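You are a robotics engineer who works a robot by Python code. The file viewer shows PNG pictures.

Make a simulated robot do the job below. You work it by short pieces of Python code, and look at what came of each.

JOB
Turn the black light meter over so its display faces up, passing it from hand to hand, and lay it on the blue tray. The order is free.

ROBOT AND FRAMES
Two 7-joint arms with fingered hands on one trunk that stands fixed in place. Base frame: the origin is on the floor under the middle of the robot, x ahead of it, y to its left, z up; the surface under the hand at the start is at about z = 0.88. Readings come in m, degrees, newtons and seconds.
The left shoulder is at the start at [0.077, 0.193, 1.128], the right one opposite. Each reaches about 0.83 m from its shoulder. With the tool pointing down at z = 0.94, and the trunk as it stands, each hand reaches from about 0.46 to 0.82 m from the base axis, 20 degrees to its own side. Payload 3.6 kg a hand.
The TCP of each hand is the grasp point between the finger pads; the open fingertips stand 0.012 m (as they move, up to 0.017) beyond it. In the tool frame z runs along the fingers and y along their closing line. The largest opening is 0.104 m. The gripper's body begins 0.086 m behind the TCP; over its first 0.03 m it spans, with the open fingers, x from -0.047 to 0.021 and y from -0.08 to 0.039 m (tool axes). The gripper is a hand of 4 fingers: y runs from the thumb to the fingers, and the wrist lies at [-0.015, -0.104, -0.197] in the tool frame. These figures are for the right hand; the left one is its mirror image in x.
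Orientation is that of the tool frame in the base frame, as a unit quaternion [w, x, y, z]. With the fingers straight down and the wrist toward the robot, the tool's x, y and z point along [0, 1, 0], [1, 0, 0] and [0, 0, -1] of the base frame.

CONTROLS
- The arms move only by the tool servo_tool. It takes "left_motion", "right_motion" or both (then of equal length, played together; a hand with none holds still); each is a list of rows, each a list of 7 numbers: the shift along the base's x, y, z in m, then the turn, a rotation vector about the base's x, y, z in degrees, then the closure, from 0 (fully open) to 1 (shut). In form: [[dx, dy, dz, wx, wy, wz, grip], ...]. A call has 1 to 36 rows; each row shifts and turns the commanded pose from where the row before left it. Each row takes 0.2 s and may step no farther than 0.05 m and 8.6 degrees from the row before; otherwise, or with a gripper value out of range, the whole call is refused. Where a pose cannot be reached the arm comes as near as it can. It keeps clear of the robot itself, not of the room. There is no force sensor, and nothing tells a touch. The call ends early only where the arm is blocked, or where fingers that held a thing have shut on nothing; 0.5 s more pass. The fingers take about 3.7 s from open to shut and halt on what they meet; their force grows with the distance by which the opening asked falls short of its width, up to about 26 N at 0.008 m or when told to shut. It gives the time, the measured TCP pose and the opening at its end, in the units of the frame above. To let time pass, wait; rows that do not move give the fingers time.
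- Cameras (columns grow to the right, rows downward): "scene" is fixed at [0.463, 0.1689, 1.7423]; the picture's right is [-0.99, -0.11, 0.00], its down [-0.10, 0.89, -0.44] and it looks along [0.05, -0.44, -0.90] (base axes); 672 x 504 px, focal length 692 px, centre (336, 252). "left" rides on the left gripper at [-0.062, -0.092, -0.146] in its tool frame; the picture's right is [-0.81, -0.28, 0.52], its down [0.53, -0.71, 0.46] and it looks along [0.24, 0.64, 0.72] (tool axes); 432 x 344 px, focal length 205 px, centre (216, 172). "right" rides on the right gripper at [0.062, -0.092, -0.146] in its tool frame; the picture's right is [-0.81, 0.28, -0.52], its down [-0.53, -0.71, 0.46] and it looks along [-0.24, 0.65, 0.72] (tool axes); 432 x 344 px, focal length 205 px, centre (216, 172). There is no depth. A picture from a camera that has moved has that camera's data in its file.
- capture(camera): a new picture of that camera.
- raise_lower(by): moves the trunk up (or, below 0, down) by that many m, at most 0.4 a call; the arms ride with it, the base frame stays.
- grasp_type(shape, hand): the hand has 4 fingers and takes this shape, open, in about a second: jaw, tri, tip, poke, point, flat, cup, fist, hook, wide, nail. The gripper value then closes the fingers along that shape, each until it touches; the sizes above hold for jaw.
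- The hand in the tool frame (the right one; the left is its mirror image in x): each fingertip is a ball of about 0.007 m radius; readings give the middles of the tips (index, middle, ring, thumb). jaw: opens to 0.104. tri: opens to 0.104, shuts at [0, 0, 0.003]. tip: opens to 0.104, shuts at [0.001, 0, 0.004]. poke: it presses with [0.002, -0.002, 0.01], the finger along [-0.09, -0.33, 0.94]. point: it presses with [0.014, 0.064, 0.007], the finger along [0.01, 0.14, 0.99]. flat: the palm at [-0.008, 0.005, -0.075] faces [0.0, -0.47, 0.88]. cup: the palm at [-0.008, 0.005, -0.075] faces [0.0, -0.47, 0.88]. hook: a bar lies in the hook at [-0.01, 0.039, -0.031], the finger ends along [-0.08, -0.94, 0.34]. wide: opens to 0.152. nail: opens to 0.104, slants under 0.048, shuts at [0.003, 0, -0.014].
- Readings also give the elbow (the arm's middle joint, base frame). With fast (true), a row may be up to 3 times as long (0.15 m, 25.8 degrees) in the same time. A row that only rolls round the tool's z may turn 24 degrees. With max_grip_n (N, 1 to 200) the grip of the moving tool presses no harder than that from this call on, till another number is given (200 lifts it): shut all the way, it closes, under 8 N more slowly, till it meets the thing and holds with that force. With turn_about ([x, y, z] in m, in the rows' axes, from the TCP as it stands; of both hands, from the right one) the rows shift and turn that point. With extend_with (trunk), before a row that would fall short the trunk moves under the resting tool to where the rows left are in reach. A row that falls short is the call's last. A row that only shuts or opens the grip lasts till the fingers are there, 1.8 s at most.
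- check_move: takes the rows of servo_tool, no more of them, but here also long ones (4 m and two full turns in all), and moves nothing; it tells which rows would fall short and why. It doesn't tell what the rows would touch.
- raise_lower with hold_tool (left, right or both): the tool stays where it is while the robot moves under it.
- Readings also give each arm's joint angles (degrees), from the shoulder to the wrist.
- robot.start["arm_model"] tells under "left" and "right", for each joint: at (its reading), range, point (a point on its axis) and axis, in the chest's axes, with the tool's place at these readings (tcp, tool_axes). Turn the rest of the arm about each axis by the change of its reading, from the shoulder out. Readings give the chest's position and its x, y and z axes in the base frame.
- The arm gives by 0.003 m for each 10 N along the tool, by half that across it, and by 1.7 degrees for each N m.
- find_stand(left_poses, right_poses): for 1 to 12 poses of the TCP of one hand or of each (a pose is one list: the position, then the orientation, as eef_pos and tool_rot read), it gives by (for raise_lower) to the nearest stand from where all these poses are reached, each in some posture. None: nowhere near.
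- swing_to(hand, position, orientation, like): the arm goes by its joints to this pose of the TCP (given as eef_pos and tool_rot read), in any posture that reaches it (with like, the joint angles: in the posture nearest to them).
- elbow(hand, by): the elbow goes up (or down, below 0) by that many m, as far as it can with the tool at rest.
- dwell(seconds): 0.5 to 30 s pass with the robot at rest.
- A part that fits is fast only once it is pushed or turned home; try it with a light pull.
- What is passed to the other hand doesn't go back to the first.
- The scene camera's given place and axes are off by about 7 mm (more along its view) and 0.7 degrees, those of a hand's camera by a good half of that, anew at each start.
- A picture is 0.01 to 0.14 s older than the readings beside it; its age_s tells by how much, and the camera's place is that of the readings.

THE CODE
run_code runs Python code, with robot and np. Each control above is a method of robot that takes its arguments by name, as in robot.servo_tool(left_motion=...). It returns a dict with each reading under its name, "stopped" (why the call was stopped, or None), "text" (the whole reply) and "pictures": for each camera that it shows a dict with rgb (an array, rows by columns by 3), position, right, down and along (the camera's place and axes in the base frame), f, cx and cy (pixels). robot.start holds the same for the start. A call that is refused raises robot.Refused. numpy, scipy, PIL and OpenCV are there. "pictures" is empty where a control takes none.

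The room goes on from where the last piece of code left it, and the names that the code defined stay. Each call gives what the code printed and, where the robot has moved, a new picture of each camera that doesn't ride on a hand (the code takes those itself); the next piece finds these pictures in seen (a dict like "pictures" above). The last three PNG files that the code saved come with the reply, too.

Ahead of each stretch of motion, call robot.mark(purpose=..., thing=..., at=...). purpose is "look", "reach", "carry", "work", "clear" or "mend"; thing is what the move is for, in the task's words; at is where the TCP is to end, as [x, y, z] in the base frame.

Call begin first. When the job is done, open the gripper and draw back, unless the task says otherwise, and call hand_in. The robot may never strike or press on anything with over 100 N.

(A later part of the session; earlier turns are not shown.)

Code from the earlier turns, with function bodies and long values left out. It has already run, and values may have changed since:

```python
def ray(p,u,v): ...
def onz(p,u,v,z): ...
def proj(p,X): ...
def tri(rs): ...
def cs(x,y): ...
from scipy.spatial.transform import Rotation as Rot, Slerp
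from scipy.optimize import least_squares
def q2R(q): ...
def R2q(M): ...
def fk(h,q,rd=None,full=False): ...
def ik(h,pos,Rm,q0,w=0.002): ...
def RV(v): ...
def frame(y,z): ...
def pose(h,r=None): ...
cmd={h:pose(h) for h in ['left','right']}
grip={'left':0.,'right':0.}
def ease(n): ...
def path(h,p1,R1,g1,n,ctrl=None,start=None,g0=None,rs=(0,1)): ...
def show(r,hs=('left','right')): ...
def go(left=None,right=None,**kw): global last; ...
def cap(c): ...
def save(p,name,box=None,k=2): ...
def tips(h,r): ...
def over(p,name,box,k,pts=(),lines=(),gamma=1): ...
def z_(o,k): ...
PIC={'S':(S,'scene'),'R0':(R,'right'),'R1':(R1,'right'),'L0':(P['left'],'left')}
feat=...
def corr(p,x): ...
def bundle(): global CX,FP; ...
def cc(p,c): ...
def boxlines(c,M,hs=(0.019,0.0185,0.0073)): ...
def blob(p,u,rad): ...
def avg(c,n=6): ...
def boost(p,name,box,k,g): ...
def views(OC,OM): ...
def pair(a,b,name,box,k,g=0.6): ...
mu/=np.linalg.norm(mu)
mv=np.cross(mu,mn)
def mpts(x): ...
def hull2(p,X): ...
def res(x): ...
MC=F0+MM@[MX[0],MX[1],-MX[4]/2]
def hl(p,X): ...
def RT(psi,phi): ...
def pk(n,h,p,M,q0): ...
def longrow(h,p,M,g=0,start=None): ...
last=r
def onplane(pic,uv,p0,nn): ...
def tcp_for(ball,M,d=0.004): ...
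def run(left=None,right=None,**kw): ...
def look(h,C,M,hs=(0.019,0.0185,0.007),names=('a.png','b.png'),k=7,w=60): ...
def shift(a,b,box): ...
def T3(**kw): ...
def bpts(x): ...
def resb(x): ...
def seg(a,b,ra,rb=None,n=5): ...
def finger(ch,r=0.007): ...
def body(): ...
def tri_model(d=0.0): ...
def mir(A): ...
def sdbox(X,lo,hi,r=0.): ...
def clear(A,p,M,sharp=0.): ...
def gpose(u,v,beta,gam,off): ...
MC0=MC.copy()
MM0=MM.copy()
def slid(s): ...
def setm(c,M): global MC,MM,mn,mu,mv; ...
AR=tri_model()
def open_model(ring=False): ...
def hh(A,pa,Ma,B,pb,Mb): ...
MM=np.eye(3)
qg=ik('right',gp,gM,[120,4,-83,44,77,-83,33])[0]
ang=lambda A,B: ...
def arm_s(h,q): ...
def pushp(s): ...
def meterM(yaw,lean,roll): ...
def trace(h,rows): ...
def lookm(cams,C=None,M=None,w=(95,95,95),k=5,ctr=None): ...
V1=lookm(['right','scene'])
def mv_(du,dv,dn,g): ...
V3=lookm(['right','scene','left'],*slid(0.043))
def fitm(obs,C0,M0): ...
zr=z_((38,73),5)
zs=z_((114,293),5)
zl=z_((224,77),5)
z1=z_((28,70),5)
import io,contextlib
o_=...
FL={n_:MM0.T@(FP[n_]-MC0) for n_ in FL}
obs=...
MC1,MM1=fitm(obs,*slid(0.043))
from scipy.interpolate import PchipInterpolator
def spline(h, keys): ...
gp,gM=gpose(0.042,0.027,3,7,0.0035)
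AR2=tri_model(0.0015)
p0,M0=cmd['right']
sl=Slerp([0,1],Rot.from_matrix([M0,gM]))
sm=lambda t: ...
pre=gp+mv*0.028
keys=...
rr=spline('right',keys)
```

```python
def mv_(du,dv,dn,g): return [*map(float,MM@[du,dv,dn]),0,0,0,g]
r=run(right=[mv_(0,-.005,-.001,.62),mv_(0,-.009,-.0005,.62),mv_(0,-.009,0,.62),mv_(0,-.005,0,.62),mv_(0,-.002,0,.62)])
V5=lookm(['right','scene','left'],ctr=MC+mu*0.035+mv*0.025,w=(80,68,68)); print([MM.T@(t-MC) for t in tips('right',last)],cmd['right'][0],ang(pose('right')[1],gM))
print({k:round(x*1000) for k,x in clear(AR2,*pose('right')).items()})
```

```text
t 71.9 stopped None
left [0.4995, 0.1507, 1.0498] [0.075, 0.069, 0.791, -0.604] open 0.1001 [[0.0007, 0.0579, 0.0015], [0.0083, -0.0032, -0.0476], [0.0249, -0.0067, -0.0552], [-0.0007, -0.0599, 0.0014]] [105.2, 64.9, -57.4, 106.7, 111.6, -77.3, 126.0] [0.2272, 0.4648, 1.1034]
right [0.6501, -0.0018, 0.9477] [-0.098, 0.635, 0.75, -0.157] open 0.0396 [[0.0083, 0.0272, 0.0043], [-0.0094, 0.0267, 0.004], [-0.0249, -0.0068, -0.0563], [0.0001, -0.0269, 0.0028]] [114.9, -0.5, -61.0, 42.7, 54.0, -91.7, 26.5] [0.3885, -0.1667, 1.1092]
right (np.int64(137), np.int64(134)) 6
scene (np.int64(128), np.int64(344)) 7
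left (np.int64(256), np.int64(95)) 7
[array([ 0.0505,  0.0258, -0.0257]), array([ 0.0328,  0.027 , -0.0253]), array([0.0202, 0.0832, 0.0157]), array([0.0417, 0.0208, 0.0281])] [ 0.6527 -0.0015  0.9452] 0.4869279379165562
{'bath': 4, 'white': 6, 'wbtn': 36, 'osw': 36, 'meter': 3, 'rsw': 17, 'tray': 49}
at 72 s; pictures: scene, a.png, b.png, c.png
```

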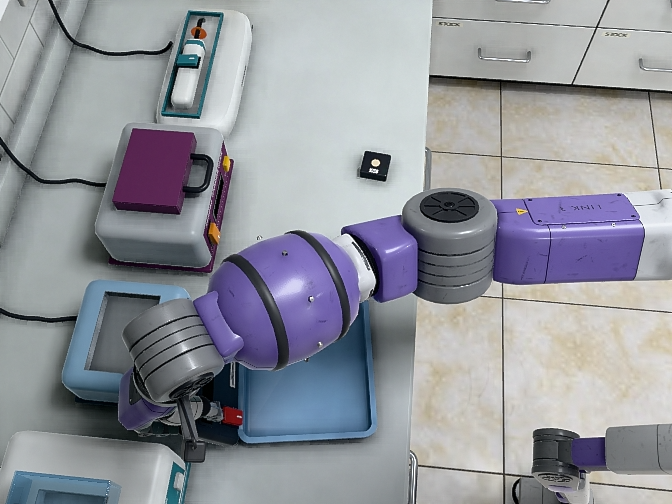

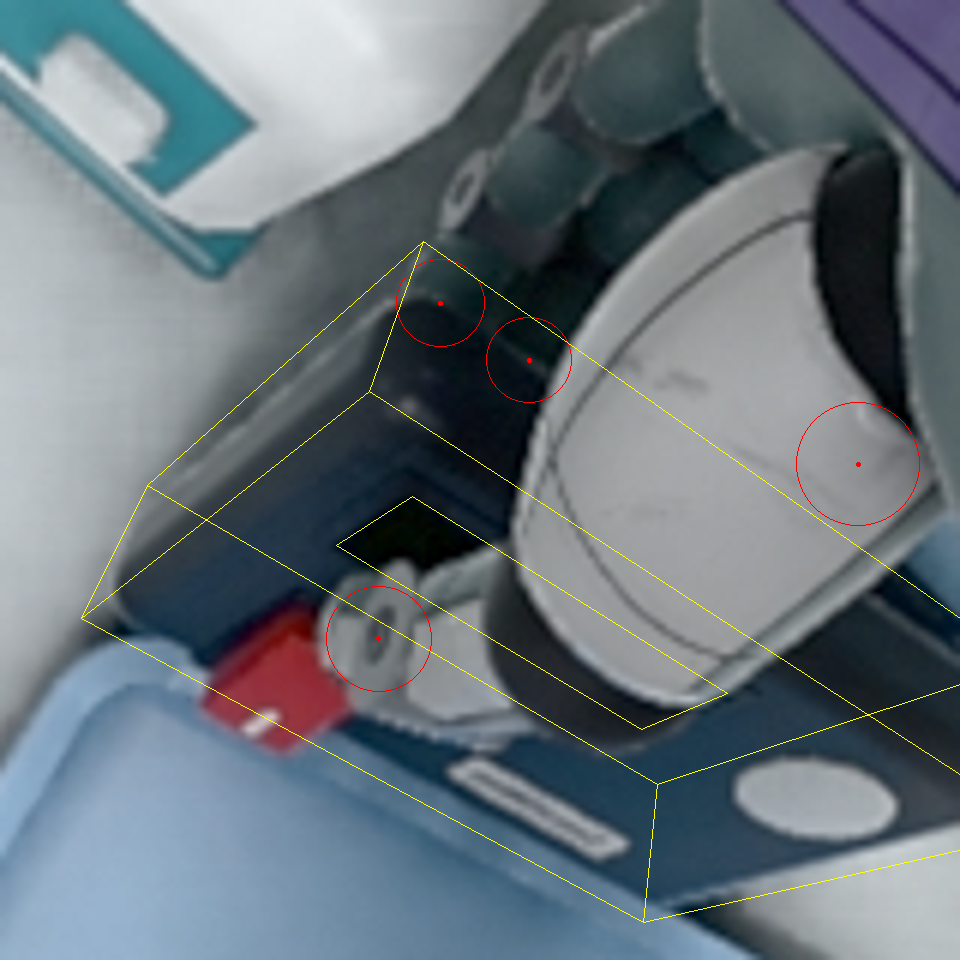

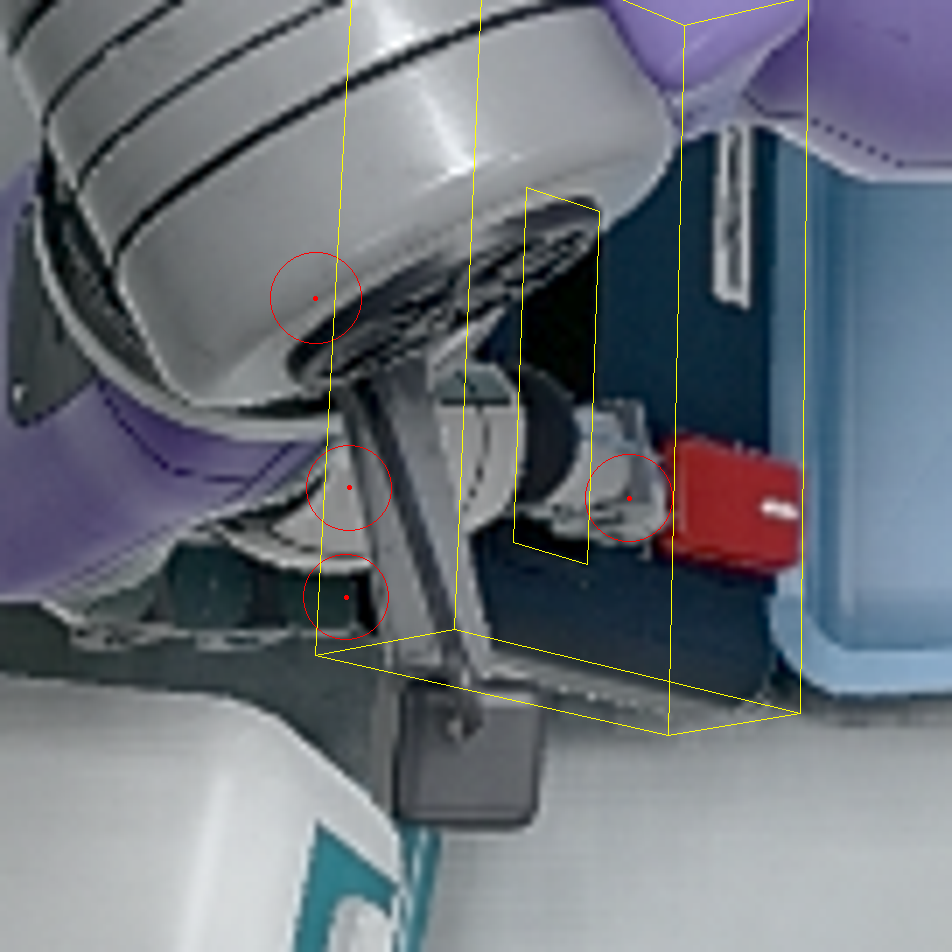

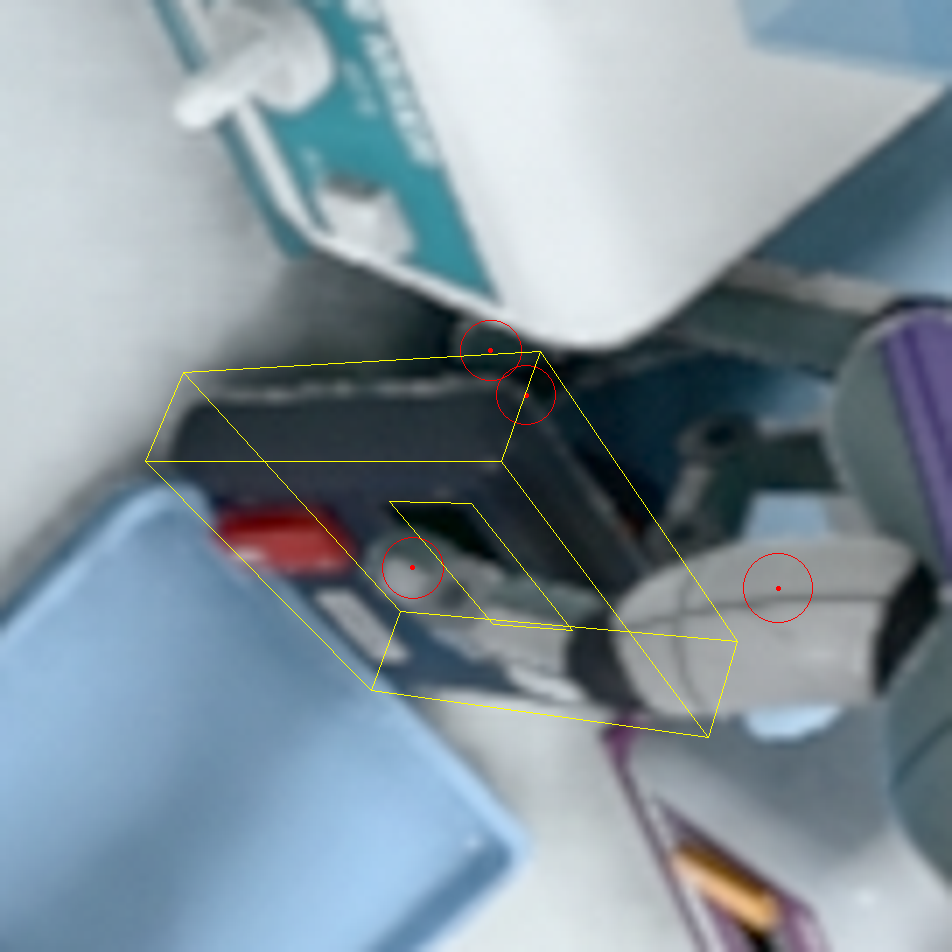

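```python
r=go(right=[[0,0,0,0,0,0,1.0]],max_grip_n=26)
Rg=cap('right'); pg,Mg=pose('right'); m_r=Mg.T@(MC-pg); M_r=Mg.T@MM
print([MM.T@(t-MC) for t in tips('right',last)])
assert 0.02<r['right_opening']<0.033
robot.mark(purpose='carry',thing='black light meter',at=list(map(float,pg+[0,0,0.03])))
r=run(right=[[0,0,.003,0,0,0,1],[-.0003,0,.007,0,0,0,1],[-.0007,0,.009,0,0,0,1],[-.001,0,.008,0,0,0,1],[-.001,0,.004,0,0,0,1]])
def held(h,c,M):
    p,Q=pose(h); return p+Q@c,Q@M
V6=lookm(['right','scene','left'],*held('right',m_r,M_r),w=(95,80,80))
```

```text
t 73.8 stopped None
left [0.4995, 0.1508, 1.0498] [0.075, 0.069, 0.791, -0.604] open 0.1001 [[0.0007, 0.0579, 0.0015], [0.0083, -0.0032, -0.0476], [0.0249, -0.0067, -0.0552], [-0.0007, -0.0599, 0.0014]] [105.2, 64.9, -57.4, 106.7, 111.6, -77.3, 126.0] [0.2272, 0.4648, 1.1034]
right [0.6514, -0.0018, 0.9473] [-0.099, 0.636, 0.749, -0.158] open 0.0169 [[0.0103, 0.0145, 0.005], [-0.0084, 0.0138, 0.0032], [-0.0255, -0.0065, -0.0607], [0.0002, -0.019, 0.0025]] [114.9, -0.5, -61.0, 42.6, 54.0, -91.7, 26.5] [0.3902, -0.1622, 1.1075]
[array([ 0.0521,  0.0236, -0.0145]), array([ 0.0335,  0.0263, -0.0137]), array([0.0196, 0.088 , 0.0145]), array([0.0418, 0.0224, 0.019 ])]
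Traceback (most recent call last):
  File "code51", line 5, in <module>
    assert 0.02<r['right_opening']<0.033
           ^^^^^^^^^^^^^^^^^^^^^^^^^^^^^
AssertionError
at 74 s; pictures: scene
```

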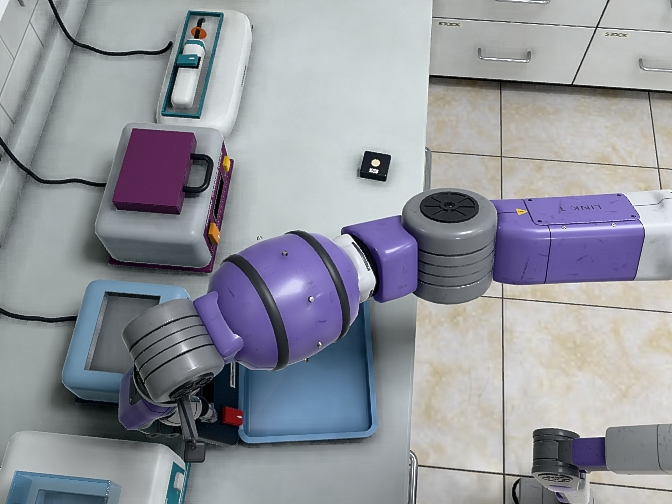

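```python
setm(MC0,MM0)
for Tt in [0.020,0.022,0.024]:
    s=least_squares(lambda x:res(np.r_[x[:4],Tt,x[4:]]),[0.005,0,0.13,0.092,0.009,0.003],x_scale=0.005,bounds=([-1,-1,0,0,0.002,0.0002],[1,1,1,1,0.02,0.012])); print(Tt,s.x,np.sqrt(np.mean(s.fun**2)),s.fun[-1])
setm(MC1+MM1[:,2]*0.0037,MM1); HS=np.array([0.0645,0.0455,0.0103]); FL={k:x-[0,0,0.0037] for k,x in FL.items()}
V5b=lookm(['right','scene','left'],ctr=MC1+mu*0.035+mv*0.025,w=(80,68,68))
```

```text
0.02 [ 0.0055 -0.0017  0.128   0.0907  0.0075  0.0002] 0.7956964725593944 0.6723408672479891
0.022 [ 0.0051 -0.002   0.1275  0.0903  0.0073  0.0016] 0.6826408650438073 0.28686139989919646
0.024 [ 0.0052 -0.0021  0.1277  0.0906  0.0076  0.005 ] 0.6439913546076261 0.3744007006394323
right (np.int64(136), np.int64(134)) 6
scene (np.int64(128), np.int64(344)) 7
left (np.int64(256), np.int64(95)) 7
at 74 s; pictures: a.png, b.png, c.png
```

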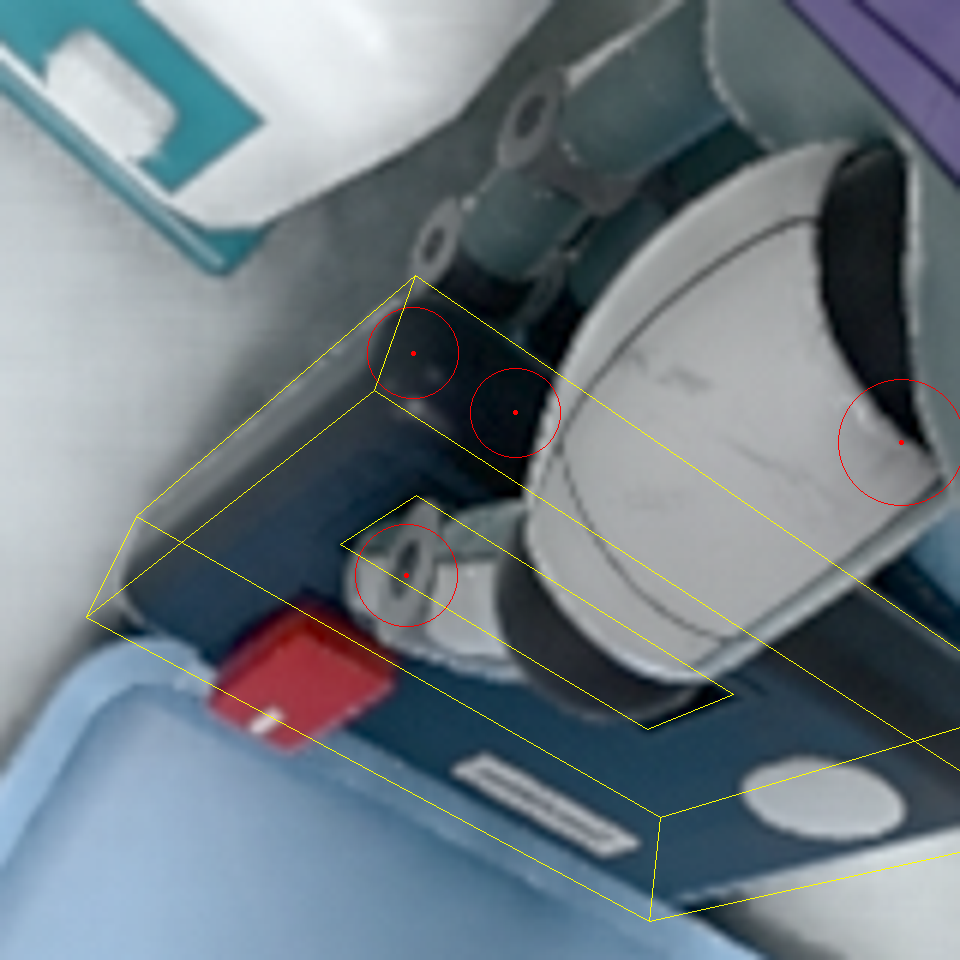

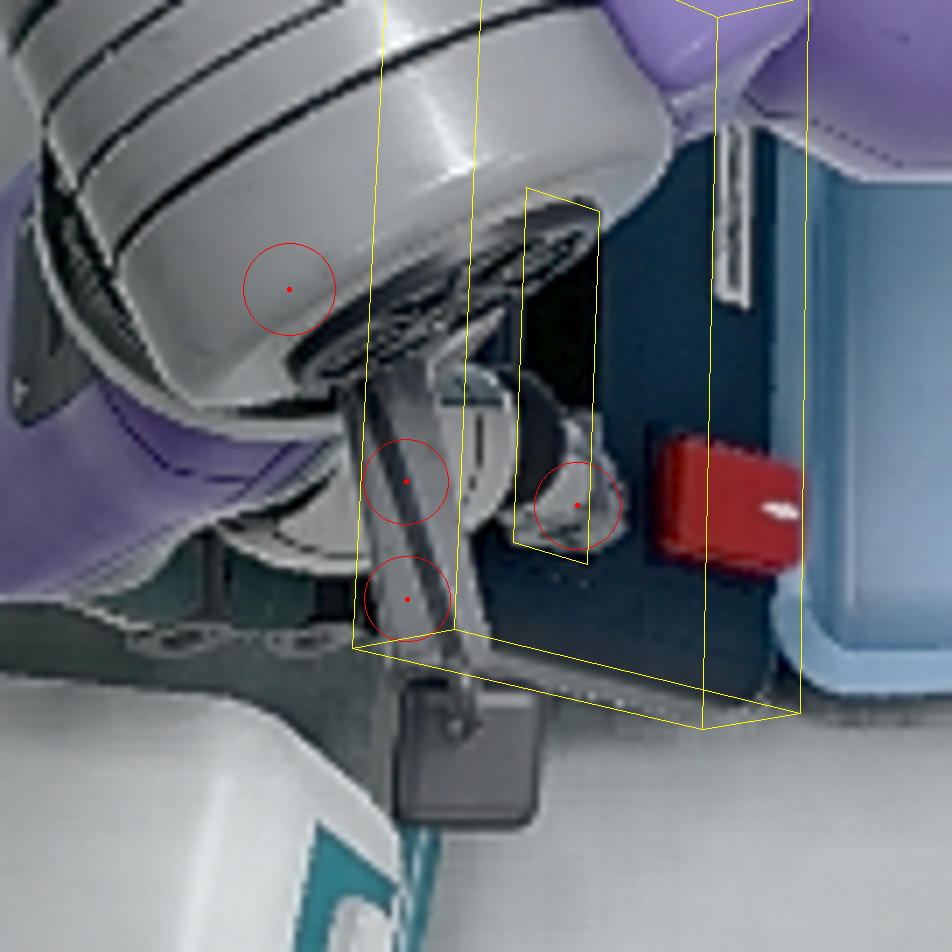

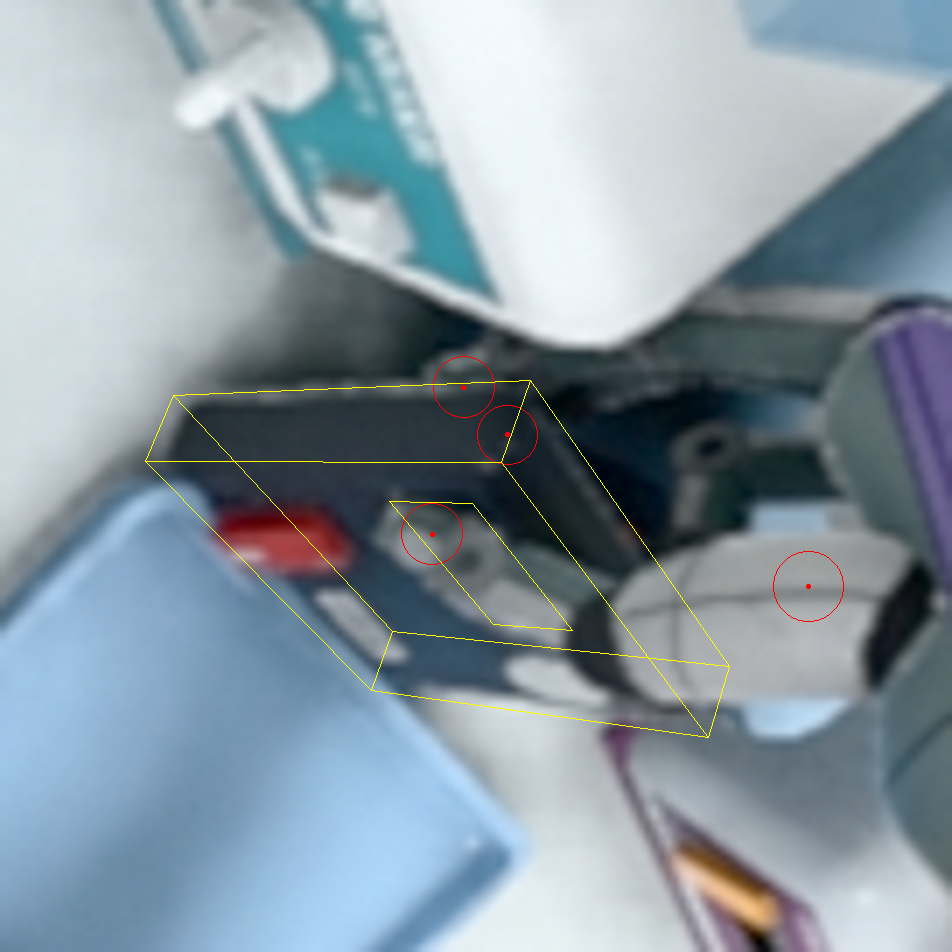

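```python
HS=np.array([0.064,0.0452,0.0105])
pg,Mg=pose('right'); m_r=Mg.T@(MC-pg); M_r=Mg.T@MM
robot.mark(purpose='carry',thing='black light meter',at=list(map(float,pg+[0,0,0.031])))
r=run(right=[[0,0,.003,0,0,0,1],[-.0003,0,.007,0,0,0,1],[-.0007,0,.009,0,0,0,1],[-.001,0,.008,0,0,0,1],[-.001,0,.004,0,0,0,1]])
def held(h,c,M):
    p,Q=pose(h); return p+Q@c,Q@M
V6=lookm(['right','scene','left'],*held('right',m_r,M_r),w=(95,80,80))
```

```text
t 75.3 stopped None
left [0.4997, 0.1508, 1.0497] [0.075, 0.069, 0.791, -0.604] open 0.1001 [[0.0007, 0.0579, 0.0015], [0.0083, -0.0032, -0.0476], [0.0249, -0.0067, -0.0552], [-0.0007, -0.0599, 0.0014]] [105.2, 64.9, -57.4, 106.7, 111.6, -77.3, 126.0] [0.2272, 0.4648, 1.1034]
right [0.6485, -0.0022, 0.9774] [-0.102, 0.635, 0.749, -0.157] open 0.0154 [[0.01, 0.0131, 0.0023], [-0.0084, 0.0138, 0.0032], [-0.0249, -0.0055, -0.065], [-0.0015, -0.019, 0.0021]] [117.8, -0.9, -59.6, 42.3, 54.7, -94.6, 26.1] [0.389, -0.1644, 1.128]
right (np.int64(134), np.int64(149)) 5
scene (np.int64(131), np.int64(299)) 6
left (np.int64(249), np.int64(105)) 6
at 75 s; pictures: scene, a.png, b.png, c.png
```

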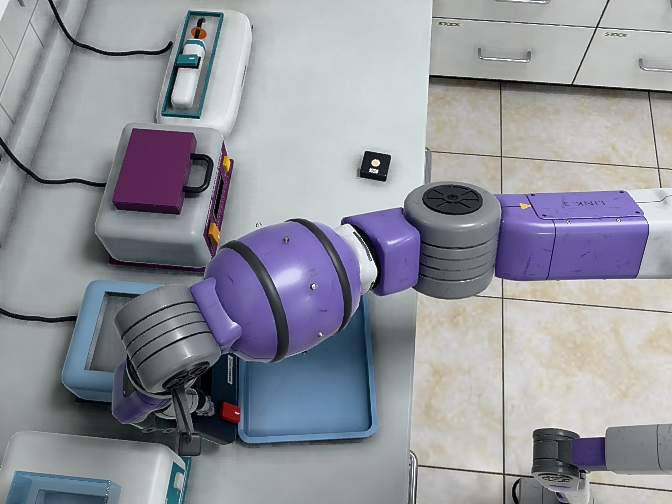

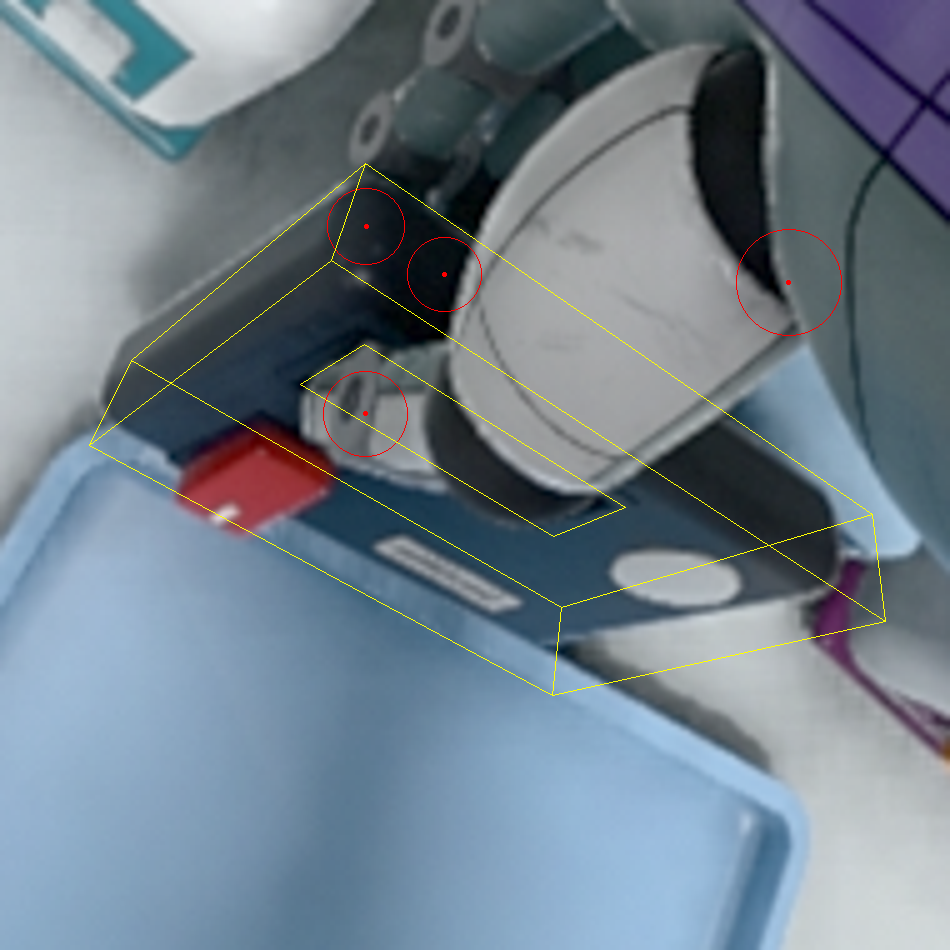

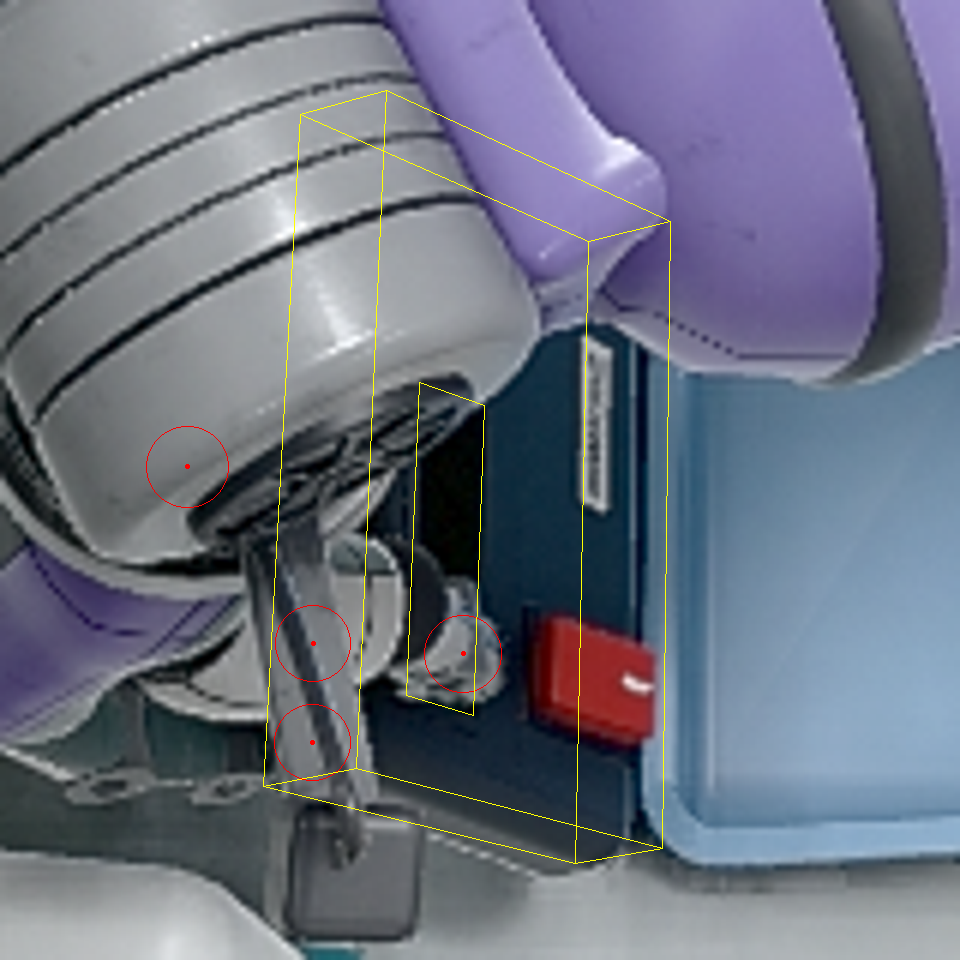

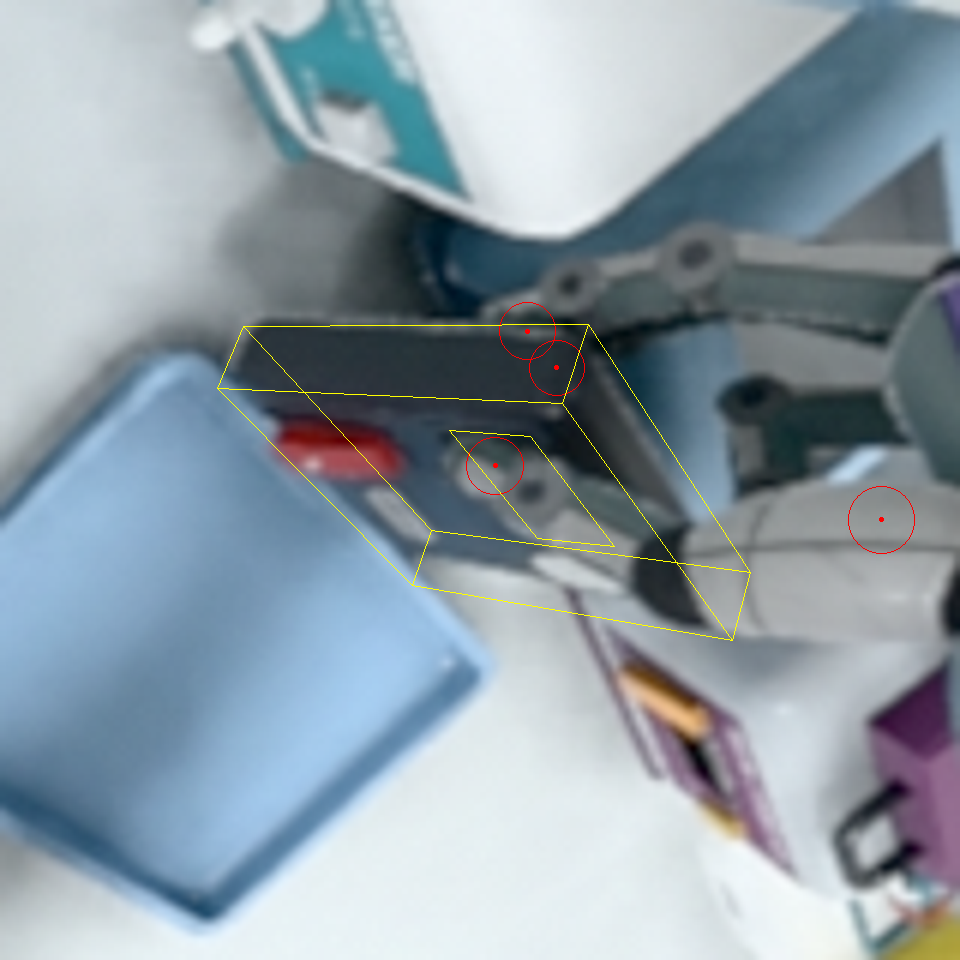

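```python
zr=z_((134,149),5); zs=z_((131,299),6); zl=z_((249,105),6)
obs=[(cc(V6['right'],'right'),1,dict(disc=zr(676,577),l_tl=zr(395,533),l_tr=zr(526,603),l_br=zr(500,613),l_bl=zr(371,547),rsw=zr(224,516))),
(cc(V6['scene'],'scene'),1.5,dict(l_tl=zs(585,508),l_tr=zs(583,337),l_br=zs(611,346),l_bl=zs(611,514),rsw=zs(637,684),d_br=zs(485,415))),
(cc(V6['left'],'left'),.6,dict(disc=zl(583,575),rsw=zl(315,463)))]
C6,M6=fitm(obs,*held('right',m_r,M_r)); print(C6,M6)
import itertools
COR=np.array(list(itertools.product([-1,1],repeat=3)))*HS
print(C6+COR@M6.T); print([M6.T@(t-C6) for t in tips('right',last)])
import time
time.sleep(2.0); Rx=cap('right'); pair(V6['right'],Rx,'a.png',(140,160,320,300),4)
print(shift(V6['right'],Rx,(250,252,290,278)))
```

```text
fit [ 0.0008  0.0021 -0.0037  4.9636 -2.2524  1.5967] rms 0.69
[ 0.6396 -0.0439  0.9513] [[-0.1742  0.4378 -0.882 ]
 [ 0.9815  0.0055 -0.1912]
 [ 0.0788  0.8991  0.4307]]
[[ 0.6403 -0.1049  0.9011]
 [ 0.6217 -0.109   0.9101]
 [ 0.6798 -0.1044  0.9824]
 [ 0.6613 -0.1085  0.9914]
 [ 0.618   0.0207  0.9112]
 [ 0.5994  0.0167  0.9202]
 [ 0.6575  0.0212  0.9924]
 [ 0.639   0.0172  1.0015]]
[array([ 0.0504,  0.0252, -0.0183]), array([ 0.0321,  0.0264, -0.018 ]), array([0.0245, 0.0944, 0.0069]), array([0.0406, 0.0242, 0.0143])]
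(array([-0.,  0.], dtype=float32), 1.0)
at 75 s; pictures: a.png
```

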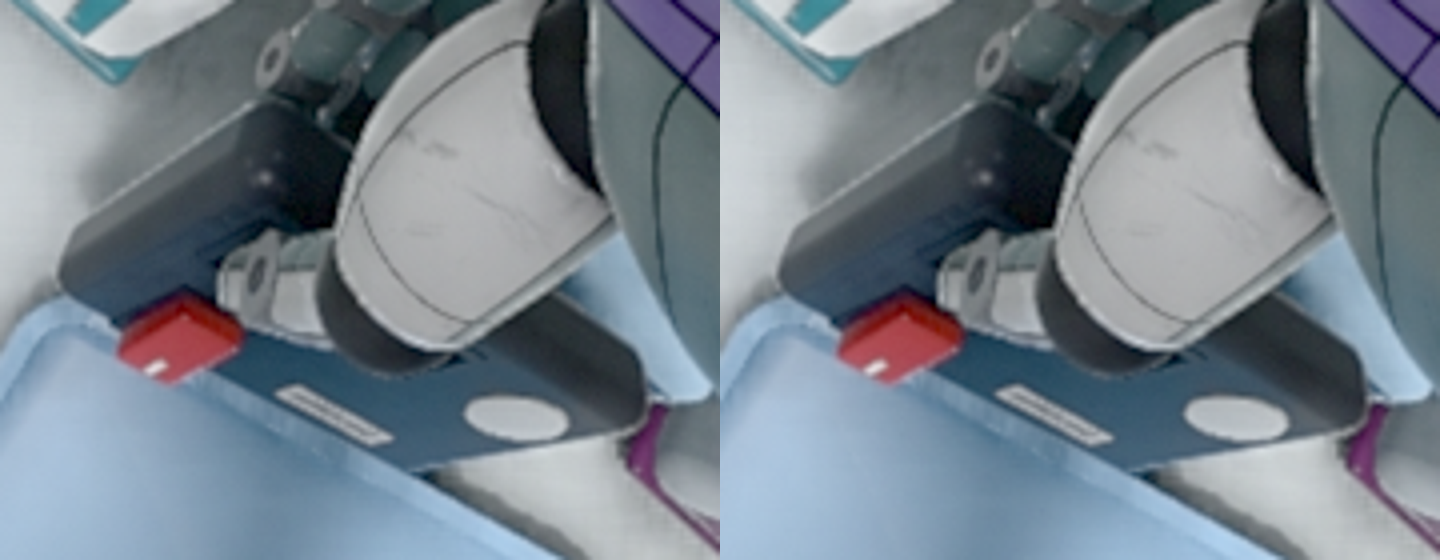

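```python
pg,Mg=pose('right'); m_r=Mg.T@(C6-pg); M_r=Mg.T@M6
AJ=mir(open_model(True)); ARc=tri_model(-0.009)
def plan_h(Cc,yaw,lean,roll):
    Mm=meterM(yaw,lean,roll); Rr=Mm@M_r.T; pr=Cc-Rr@m_r
    Ll=frame(-Mm[:,1],-Mm[:,2]); pl=Cc+Mm@[-0.004,0,0.003]
    return Mm,pr,Rr,pl,Ll
for Cc in [np.array([0.53,-0.09,1.0]),np.array([0.53,-0.12,1.0])]:
  for yaw,lean,roll in [(-80,28,20),(-85,30,12),(-85,30,20),(-85,40,15),(-92,35,10)]:
    Mm,pr,Rr,pl,Ll=plan_h(Cc,yaw,lean,roll)
    qr,er,mr=ik('right',pr,Rr,last['right_joint angles']); ql,el,ml=ik('left',pl,Ll,last['left_joint angles'])
    t=robot.check_move(right_motion=[longrow('right',pr,Rr,1),[0]*6+[1]],left_motion=[longrow('left',pl+Mm[:,2]*.06,Ll),[*map(float,-Mm[:,2]*.06),0,0,0,0]])['text']
    print(Cc,yaw,lean,roll,qr.round(),round(mr),ql.round(),round(ml),'low',(Cc+COR@Mm.T)[:,2].min().round(3),t.split('\n')[0][:200])
```

```text
[ 0.53 -0.09  1.  ] -80 28 20 [142.  32. -97.  92.  93. -98. 149.] 17 [109.  23. -66. 105.  72. -84. 163.] 9 low 0.938 every row is in reach
[ 0.53 -0.09  1.  ] -85 30 12 [ 143.   29. -100.   84.  100.  -99.  144.] 16 [119.  24. -77.  98.  87. -78. 161.] 11 low 0.945 every row is in reach
[ 0.53 -0.09  1.  ] -85 30 20 [142.  33. -97.  93.  94. -98. 154.] 17 [114.  24. -72. 102.  79. -80. 157.] 15 low 0.939 every row is in reach
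[ 0.53 -0.09  1.  ] -85 40 15 [138.  36. -93.  88.  99. -95. 145.] 20 [127.  19. -84.  94.  90. -82. 160.] 12 low 0.947 every row is in reach
[ 0.53 -0.09  1.  ] -92 35 10 [141.  31. -99.  83. 103. -98. 147.] 17 [125.  21. -83.  92.  95. -79. 152.] 20 low 0.948 every row is in reach
[ 0.53 -0.12  1.  ] -80 28 20 [142.  36. -97.  94.  92. -99. 146.] 16 [108.  18. -66. 102.  70. -85. 165.] 7 low 0.938 every row is in reach
[ 0.53 -0.12  1.  ] -85 30 12 [ 142.   33. -100.   85.   98. -100.  141.] 15 [119.  19. -77.  95.  86. -78. 163.] 9 low 0.945 every row is in reach
[ 0.53 -0.12  1.  ] -85 30 20 [142.  37. -97.  94.  93. -98. 151.] 17 [114.  19. -72.  99.  77. -81. 159.] 13 low 0.939 every row is in reach
[ 0.53 -0.12  1.  ] -85 40 15 [137.  40. -93.  89.  99. -96. 142.] 19 [127.  14. -84.  90.  89. -82. 161.] 11 low 0.947 every row is in reach
[ 0.53 -0.12  1.  ] -92 35 10 [141.  35. -99.  84. 102. -99. 145.] 16 [125.  16. -83.  88.  94. -79. 154.] 18 low 0.948 every row is in reach
at 75 s; pictures: scene
```

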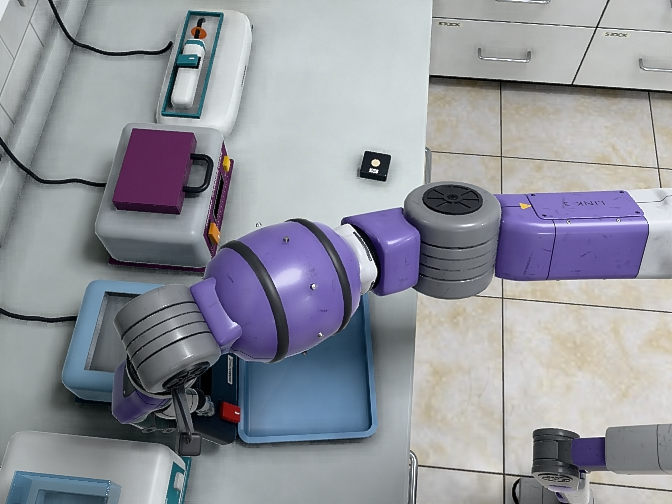

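```python
CH=np.array([0.53,-0.09,1.0]); MH,pr,Rr,pl,Ll=plan_h(CH,-90,28,15)
p0=cmd['right'][0]; N=22
rr=path('right',pr,Rr,1.0,N,ctrl=[p0+[-0.02,0,0.05],[0.58,-0.05,1.04]],rs=(0.1,1))
ll=path('left',pl+MH[:,2]*0.05,Ll,0.0,N)
tr=trace('right',rr); tl=trace('left',ll)
d1=[hh(ARc,*a,AJ,*b)[0] for a,b in zip(tr,tl)]; print(np.array(d1))
G_=np.array(list(itertools.product(np.linspace(-1,1,7),np.linspace(-1,1,5),[-1,1])))*HS
d2=[]
for p,M in tr:
    X=p+(m_r+G_@M_r.T)@M.T
    d2.append(min(sdbox(X,[.68,-.161,.8],[.815,-.0203,.9645]).min(),sdbox(X,[.655,.034,.8],[.85,.3,.993]).min()))
print(np.array(d2)*1000,[round((p+(m_r+G_@M_r.T)@M.T)[:,2].min(),3) for p,M in tr[:6]])
assert min(d1)>15 and min(d2)>0.003
robot.mark(purpose='carry',thing='black light meter',at=list(map(float,pr)))
robot.grasp_type(shape='jaw',hand='left')
r=run(left=ll,right=rr)
V7=lookm(['right','scene','left'],*held('right',m_r,M_r),w=(95,95,95))
```

```text
[109.7 107.2 104.5 103.  104.3 106.7 110.2 109.3 102.6  95.9  86.5  77.9
  70.3  63.7  58.   53.3  49.4  46.2  43.8  41.2  37.7  35.1]
[10.428  12.8178 16.3339 20.1631 22.9771 27.9008 34.921  41.9734 48.2837
 55.955  62.0621 66.5898 72.0533 77.4678 79.4191 79.0862 78.6666 78.213
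 77.7687 77.3664 77.0289 76.7704] [np.float64(0.903), np.float64(0.907), np.float64(0.912), np.float64(0.917), np.float64(0.922), np.float64(0.927)]
t 81.1 stopped None
left [0.5273, -0.0423, 1.0248] [0.07, 0.111, 0.85, -0.51] open 0.0968 [[-0.0058, 0.057, 0.0032], [0.0112, 0.0594, 0.0035], [0.0279, 0.0594, 0.0001], [0.0004, -0.06, 0.0013]] [116.8, 31.5, -71.1, 101.0, 90.0, -79.6, 149.1] [0.3568, 0.3321, 1.1188]
right [0.562, -0.1112, 1.0309] [-0.209, 0.975, -0.047, 0.065] open 0.0151 [[0.0069, 0.0129, 0.0044], [-0.008, 0.0134, 0.0029], [-0.0239, -0.004, -0.0648], [0.0003, -0.0186, 0.0025]] [141.9, 29.3, -98.2, 87.1, 96.9, -101.7, 153.1] [0.3473, -0.3194, 1.2247]
right (np.int64(132), np.int64(146)) 5
scene (np.int64(213), np.int64(243)) 5
left (np.int64(149), np.int64(130)) 5
at 82 s; pictures: scene, a.png, b.png, c.png
```

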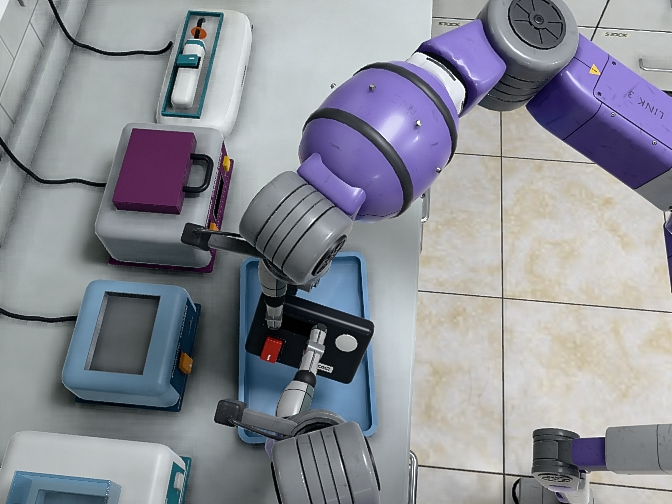

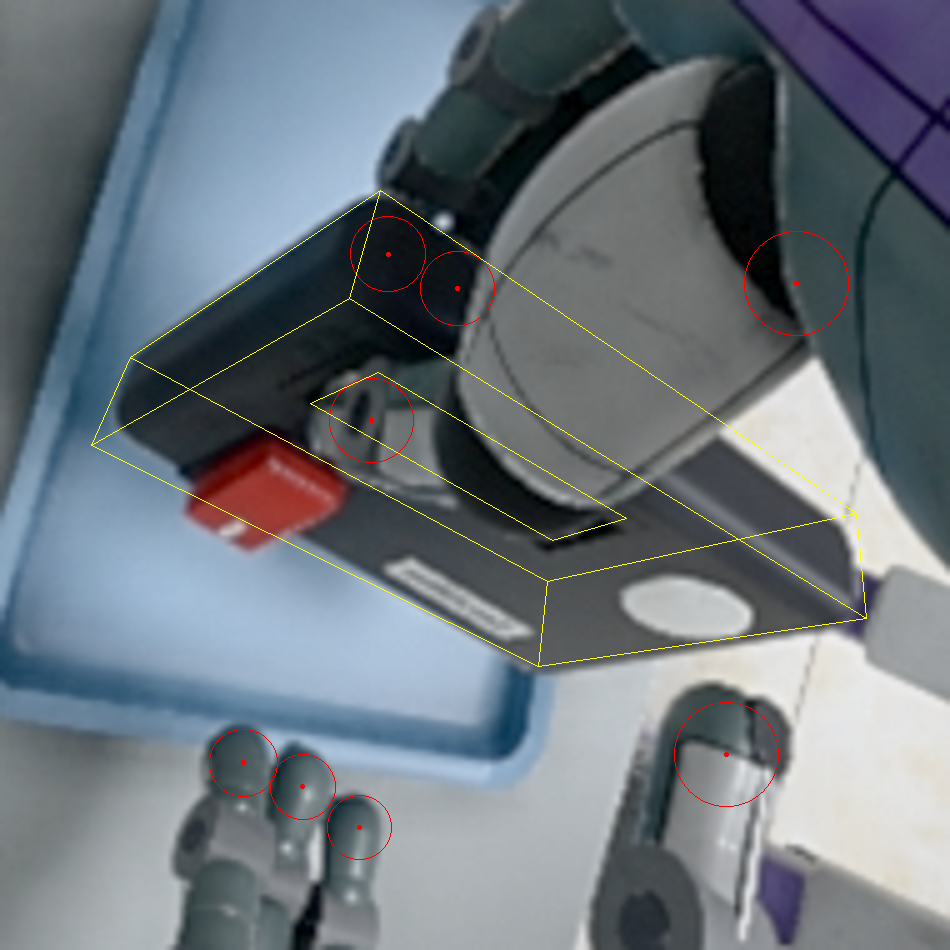

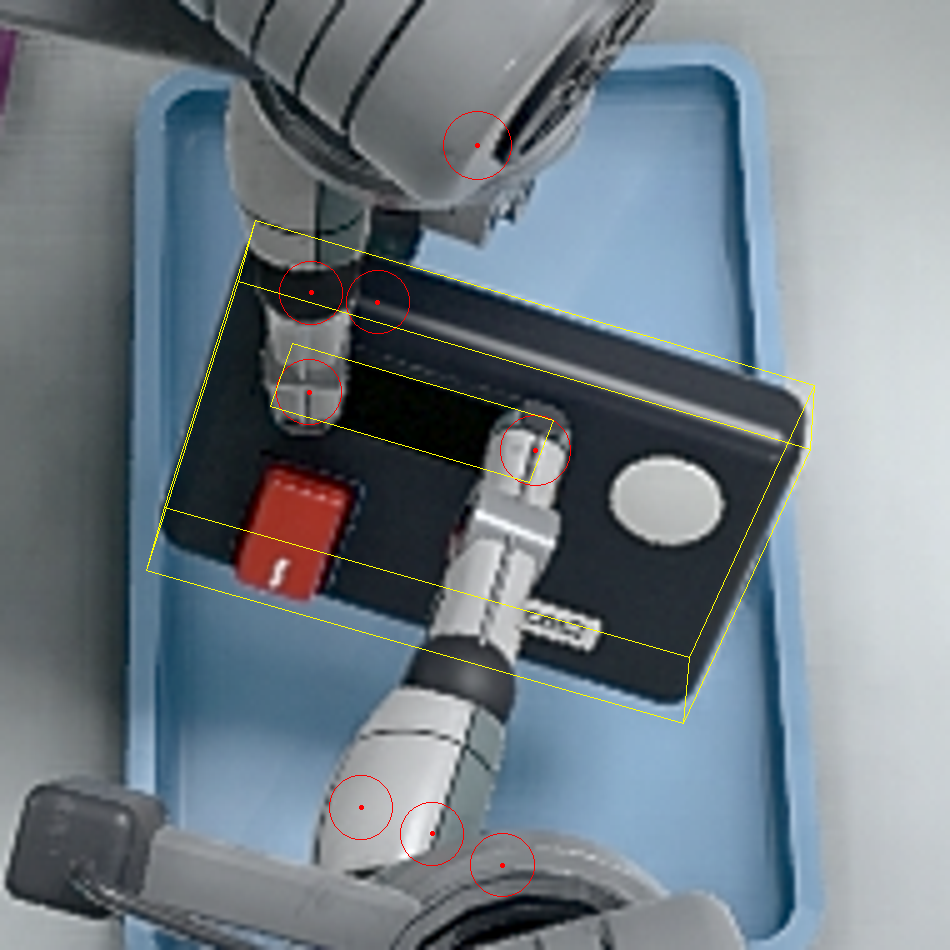

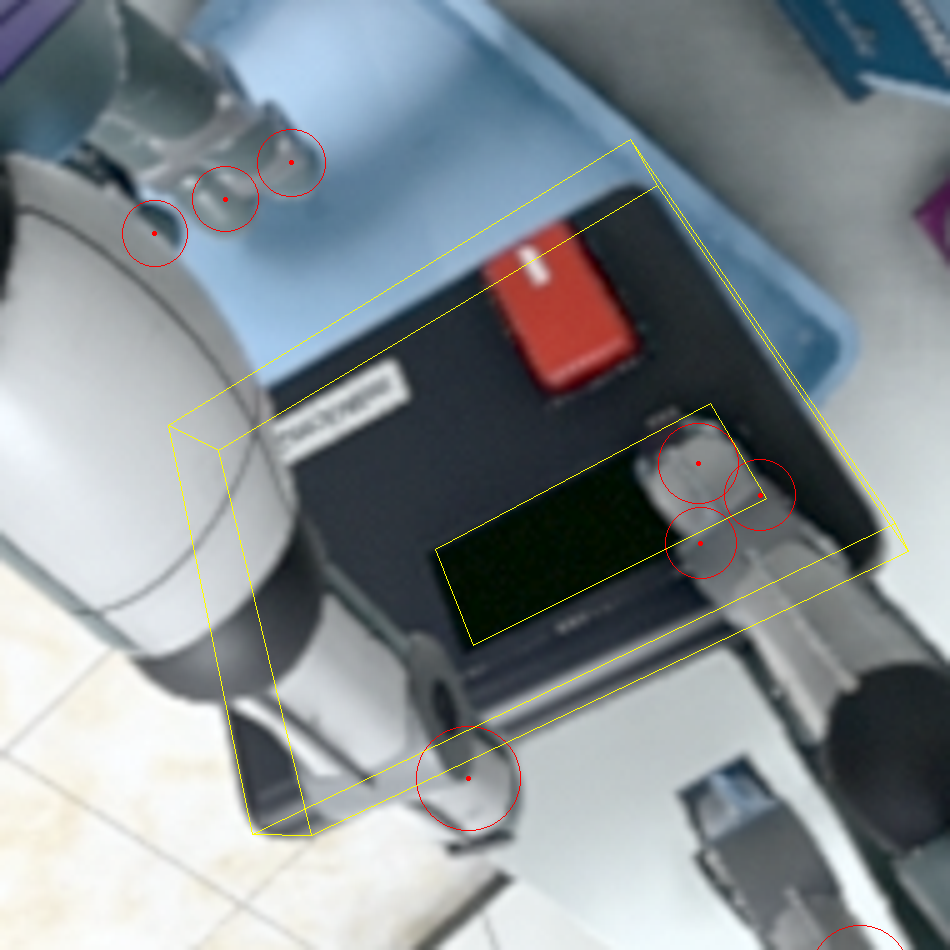

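```python
zr=z_((132,146),5); zs=z_((213,243),5); zl=z_((149,130),5)
obs=[(cc(V7['right'],'right'),1,dict(disc=zr(686,607),l_tl=zr(403,556),l_tr=zr(535,631),l_br=zr(510,642),l_bl=zr(382,570),rsw=zr(231,531),d_br=zr(552,551))),
(cc(V7['scene'],'scene'),1.5,dict(disc=zs(666,500),l_tr=zs(602,622),l_br=zs(591,651),rsw=zs(279,571))),
(cc(V7['left'],'left'),1,dict(rsw=zl(533,266),d_br=zl(437,551),d_tr=zl(474,649),l_tl=zl(411,401),l_bl=zl(393,357)))]
C7,M7=fitm(obs,*held('right',m_r,M_r)); print(C7,M7); print([M7.T@(t-C7) for t in tips('right',last)])
Ll=frame(-M7[:,1],-M7[:,2]); pl=C7+M7@[-0.003,0,0.002]
setm(C7,M7)
for d in [0.04,0.02,0.01,0]:
    X=pl+M7[:,2]*d+AJ[:,:3]@Ll.T; Xm=(X-MC)@MM
    print(d,hh(ARc,*pose('right'),AJ,pl+M7[:,2]*d,Ll),(sdbox(Xm,-HS,HS,.002)-AJ[:,3]).min().round(4),(sdbox(Xm,[.023,-.035,0],[.048,.002,.023])-AJ[:,3]).min().round(4))
print(pl,cmd['left'][0]-pose('left')[0],ang(Ll,cmd['left'][1]))
```

```text
fit [ 0.0003  0.0015  0.0027  0.321   1.047  -1.7686] rms 0.99
[ 0.5295 -0.0882  1.0027] [[ 0.9654 -0.2585  0.0342]
 [-0.1516 -0.4494  0.8804]
 [ 0.2122  0.8551  0.4731]]
[array([ 0.0471,  0.0219, -0.0191]), array([ 0.0324,  0.025 , -0.0192]), array([0.0244, 0.0927, 0.0032]), array([0.0411, 0.0222, 0.0126])]
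0.04 (np.float64(26.4), array([-0.031, -0.008, -0.046]), array([-0.   , -0.06 ,  0.002])) 0.0245 0.027
0.02 (np.float64(12.4), array([-0.031, -0.008, -0.046]), array([-0.   , -0.06 ,  0.002])) 0.0094 0.0209
0.01 (np.float64(8.9), array([-0.031, -0.008, -0.046]), array([-0.   , -0.06 ,  0.002])) 0.0068 0.0184
0 (np.float64(9.3), array([-0.031, -0.008, -0.046]), array([-0.   , -0.06 ,  0.002])) 0.0045 0.0182
[ 0.5267 -0.086   1.003 ] [-0.0012 -0.0004 -0.0008] 1.9786182748228605
at 82 s; pictures: none, as the robot has not moved
```

```python
pl=C7+M7@[-0.003,0,0.0005]
robot.mark(purpose='reach',thing='black light meter',at=list(map(float,pl)))
r=run(left=path('left',pl,Ll,0.0,6))
V8=lookm(['right','scene','left'],C7,M7,w=(95,80,110)); print([M7.T@(t-C7) for t in tips('left',last)],[M7.T@(t-C7) for t in tips('right',last)])
```

```text
t 83.8 stopped None
left [0.5281, -0.0876, 1.0022] [0.053, 0.12, 0.85, -0.51] open 0.0968 [[-0.0058, 0.057, 0.0032], [0.0112, 0.0594, 0.0035], [0.0279, 0.0594, 0.0001], [0.0004, -0.06, 0.0013]] [115.4, 24.0, -73.0, 96.0, 87.5, -78.4, 149.3] [0.3726, 0.2956, 1.1093]
right [0.5619, -0.1115, 1.0314] [-0.208, 0.975, -0.047, 0.064] open 0.016 [[0.0069, 0.0129, 0.0044], [-0.0112, 0.0127, 0.0027], [-0.0239, -0.004, -0.0648], [-0.0011, -0.0184, 0.0029]] [141.9, 29.3, -98.2, 87.2, 96.9, -101.8, 153.0] [0.3473, -0.3194, 1.2247]
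right (np.int64(131), np.int64(148)) 5
scene (np.int64(227), np.int64(259)) 6
left (np.int64(107), np.int64(100)) 4
[array([ 0.0042, -0.0573, -0.0028]), array([-0.0128, -0.0597, -0.0031]), array([-0.0295, -0.0597,  0.0002]), array([-0.0019,  0.0597, -0.0011])] [array([ 0.0471,  0.0225, -0.0191]), array([ 0.0293,  0.0262, -0.0184]), array([0.0246, 0.0933, 0.0033]), array([0.0397, 0.0226, 0.0124])]
at 85 s; pictures: scene, a.png, b.png, c.png
```

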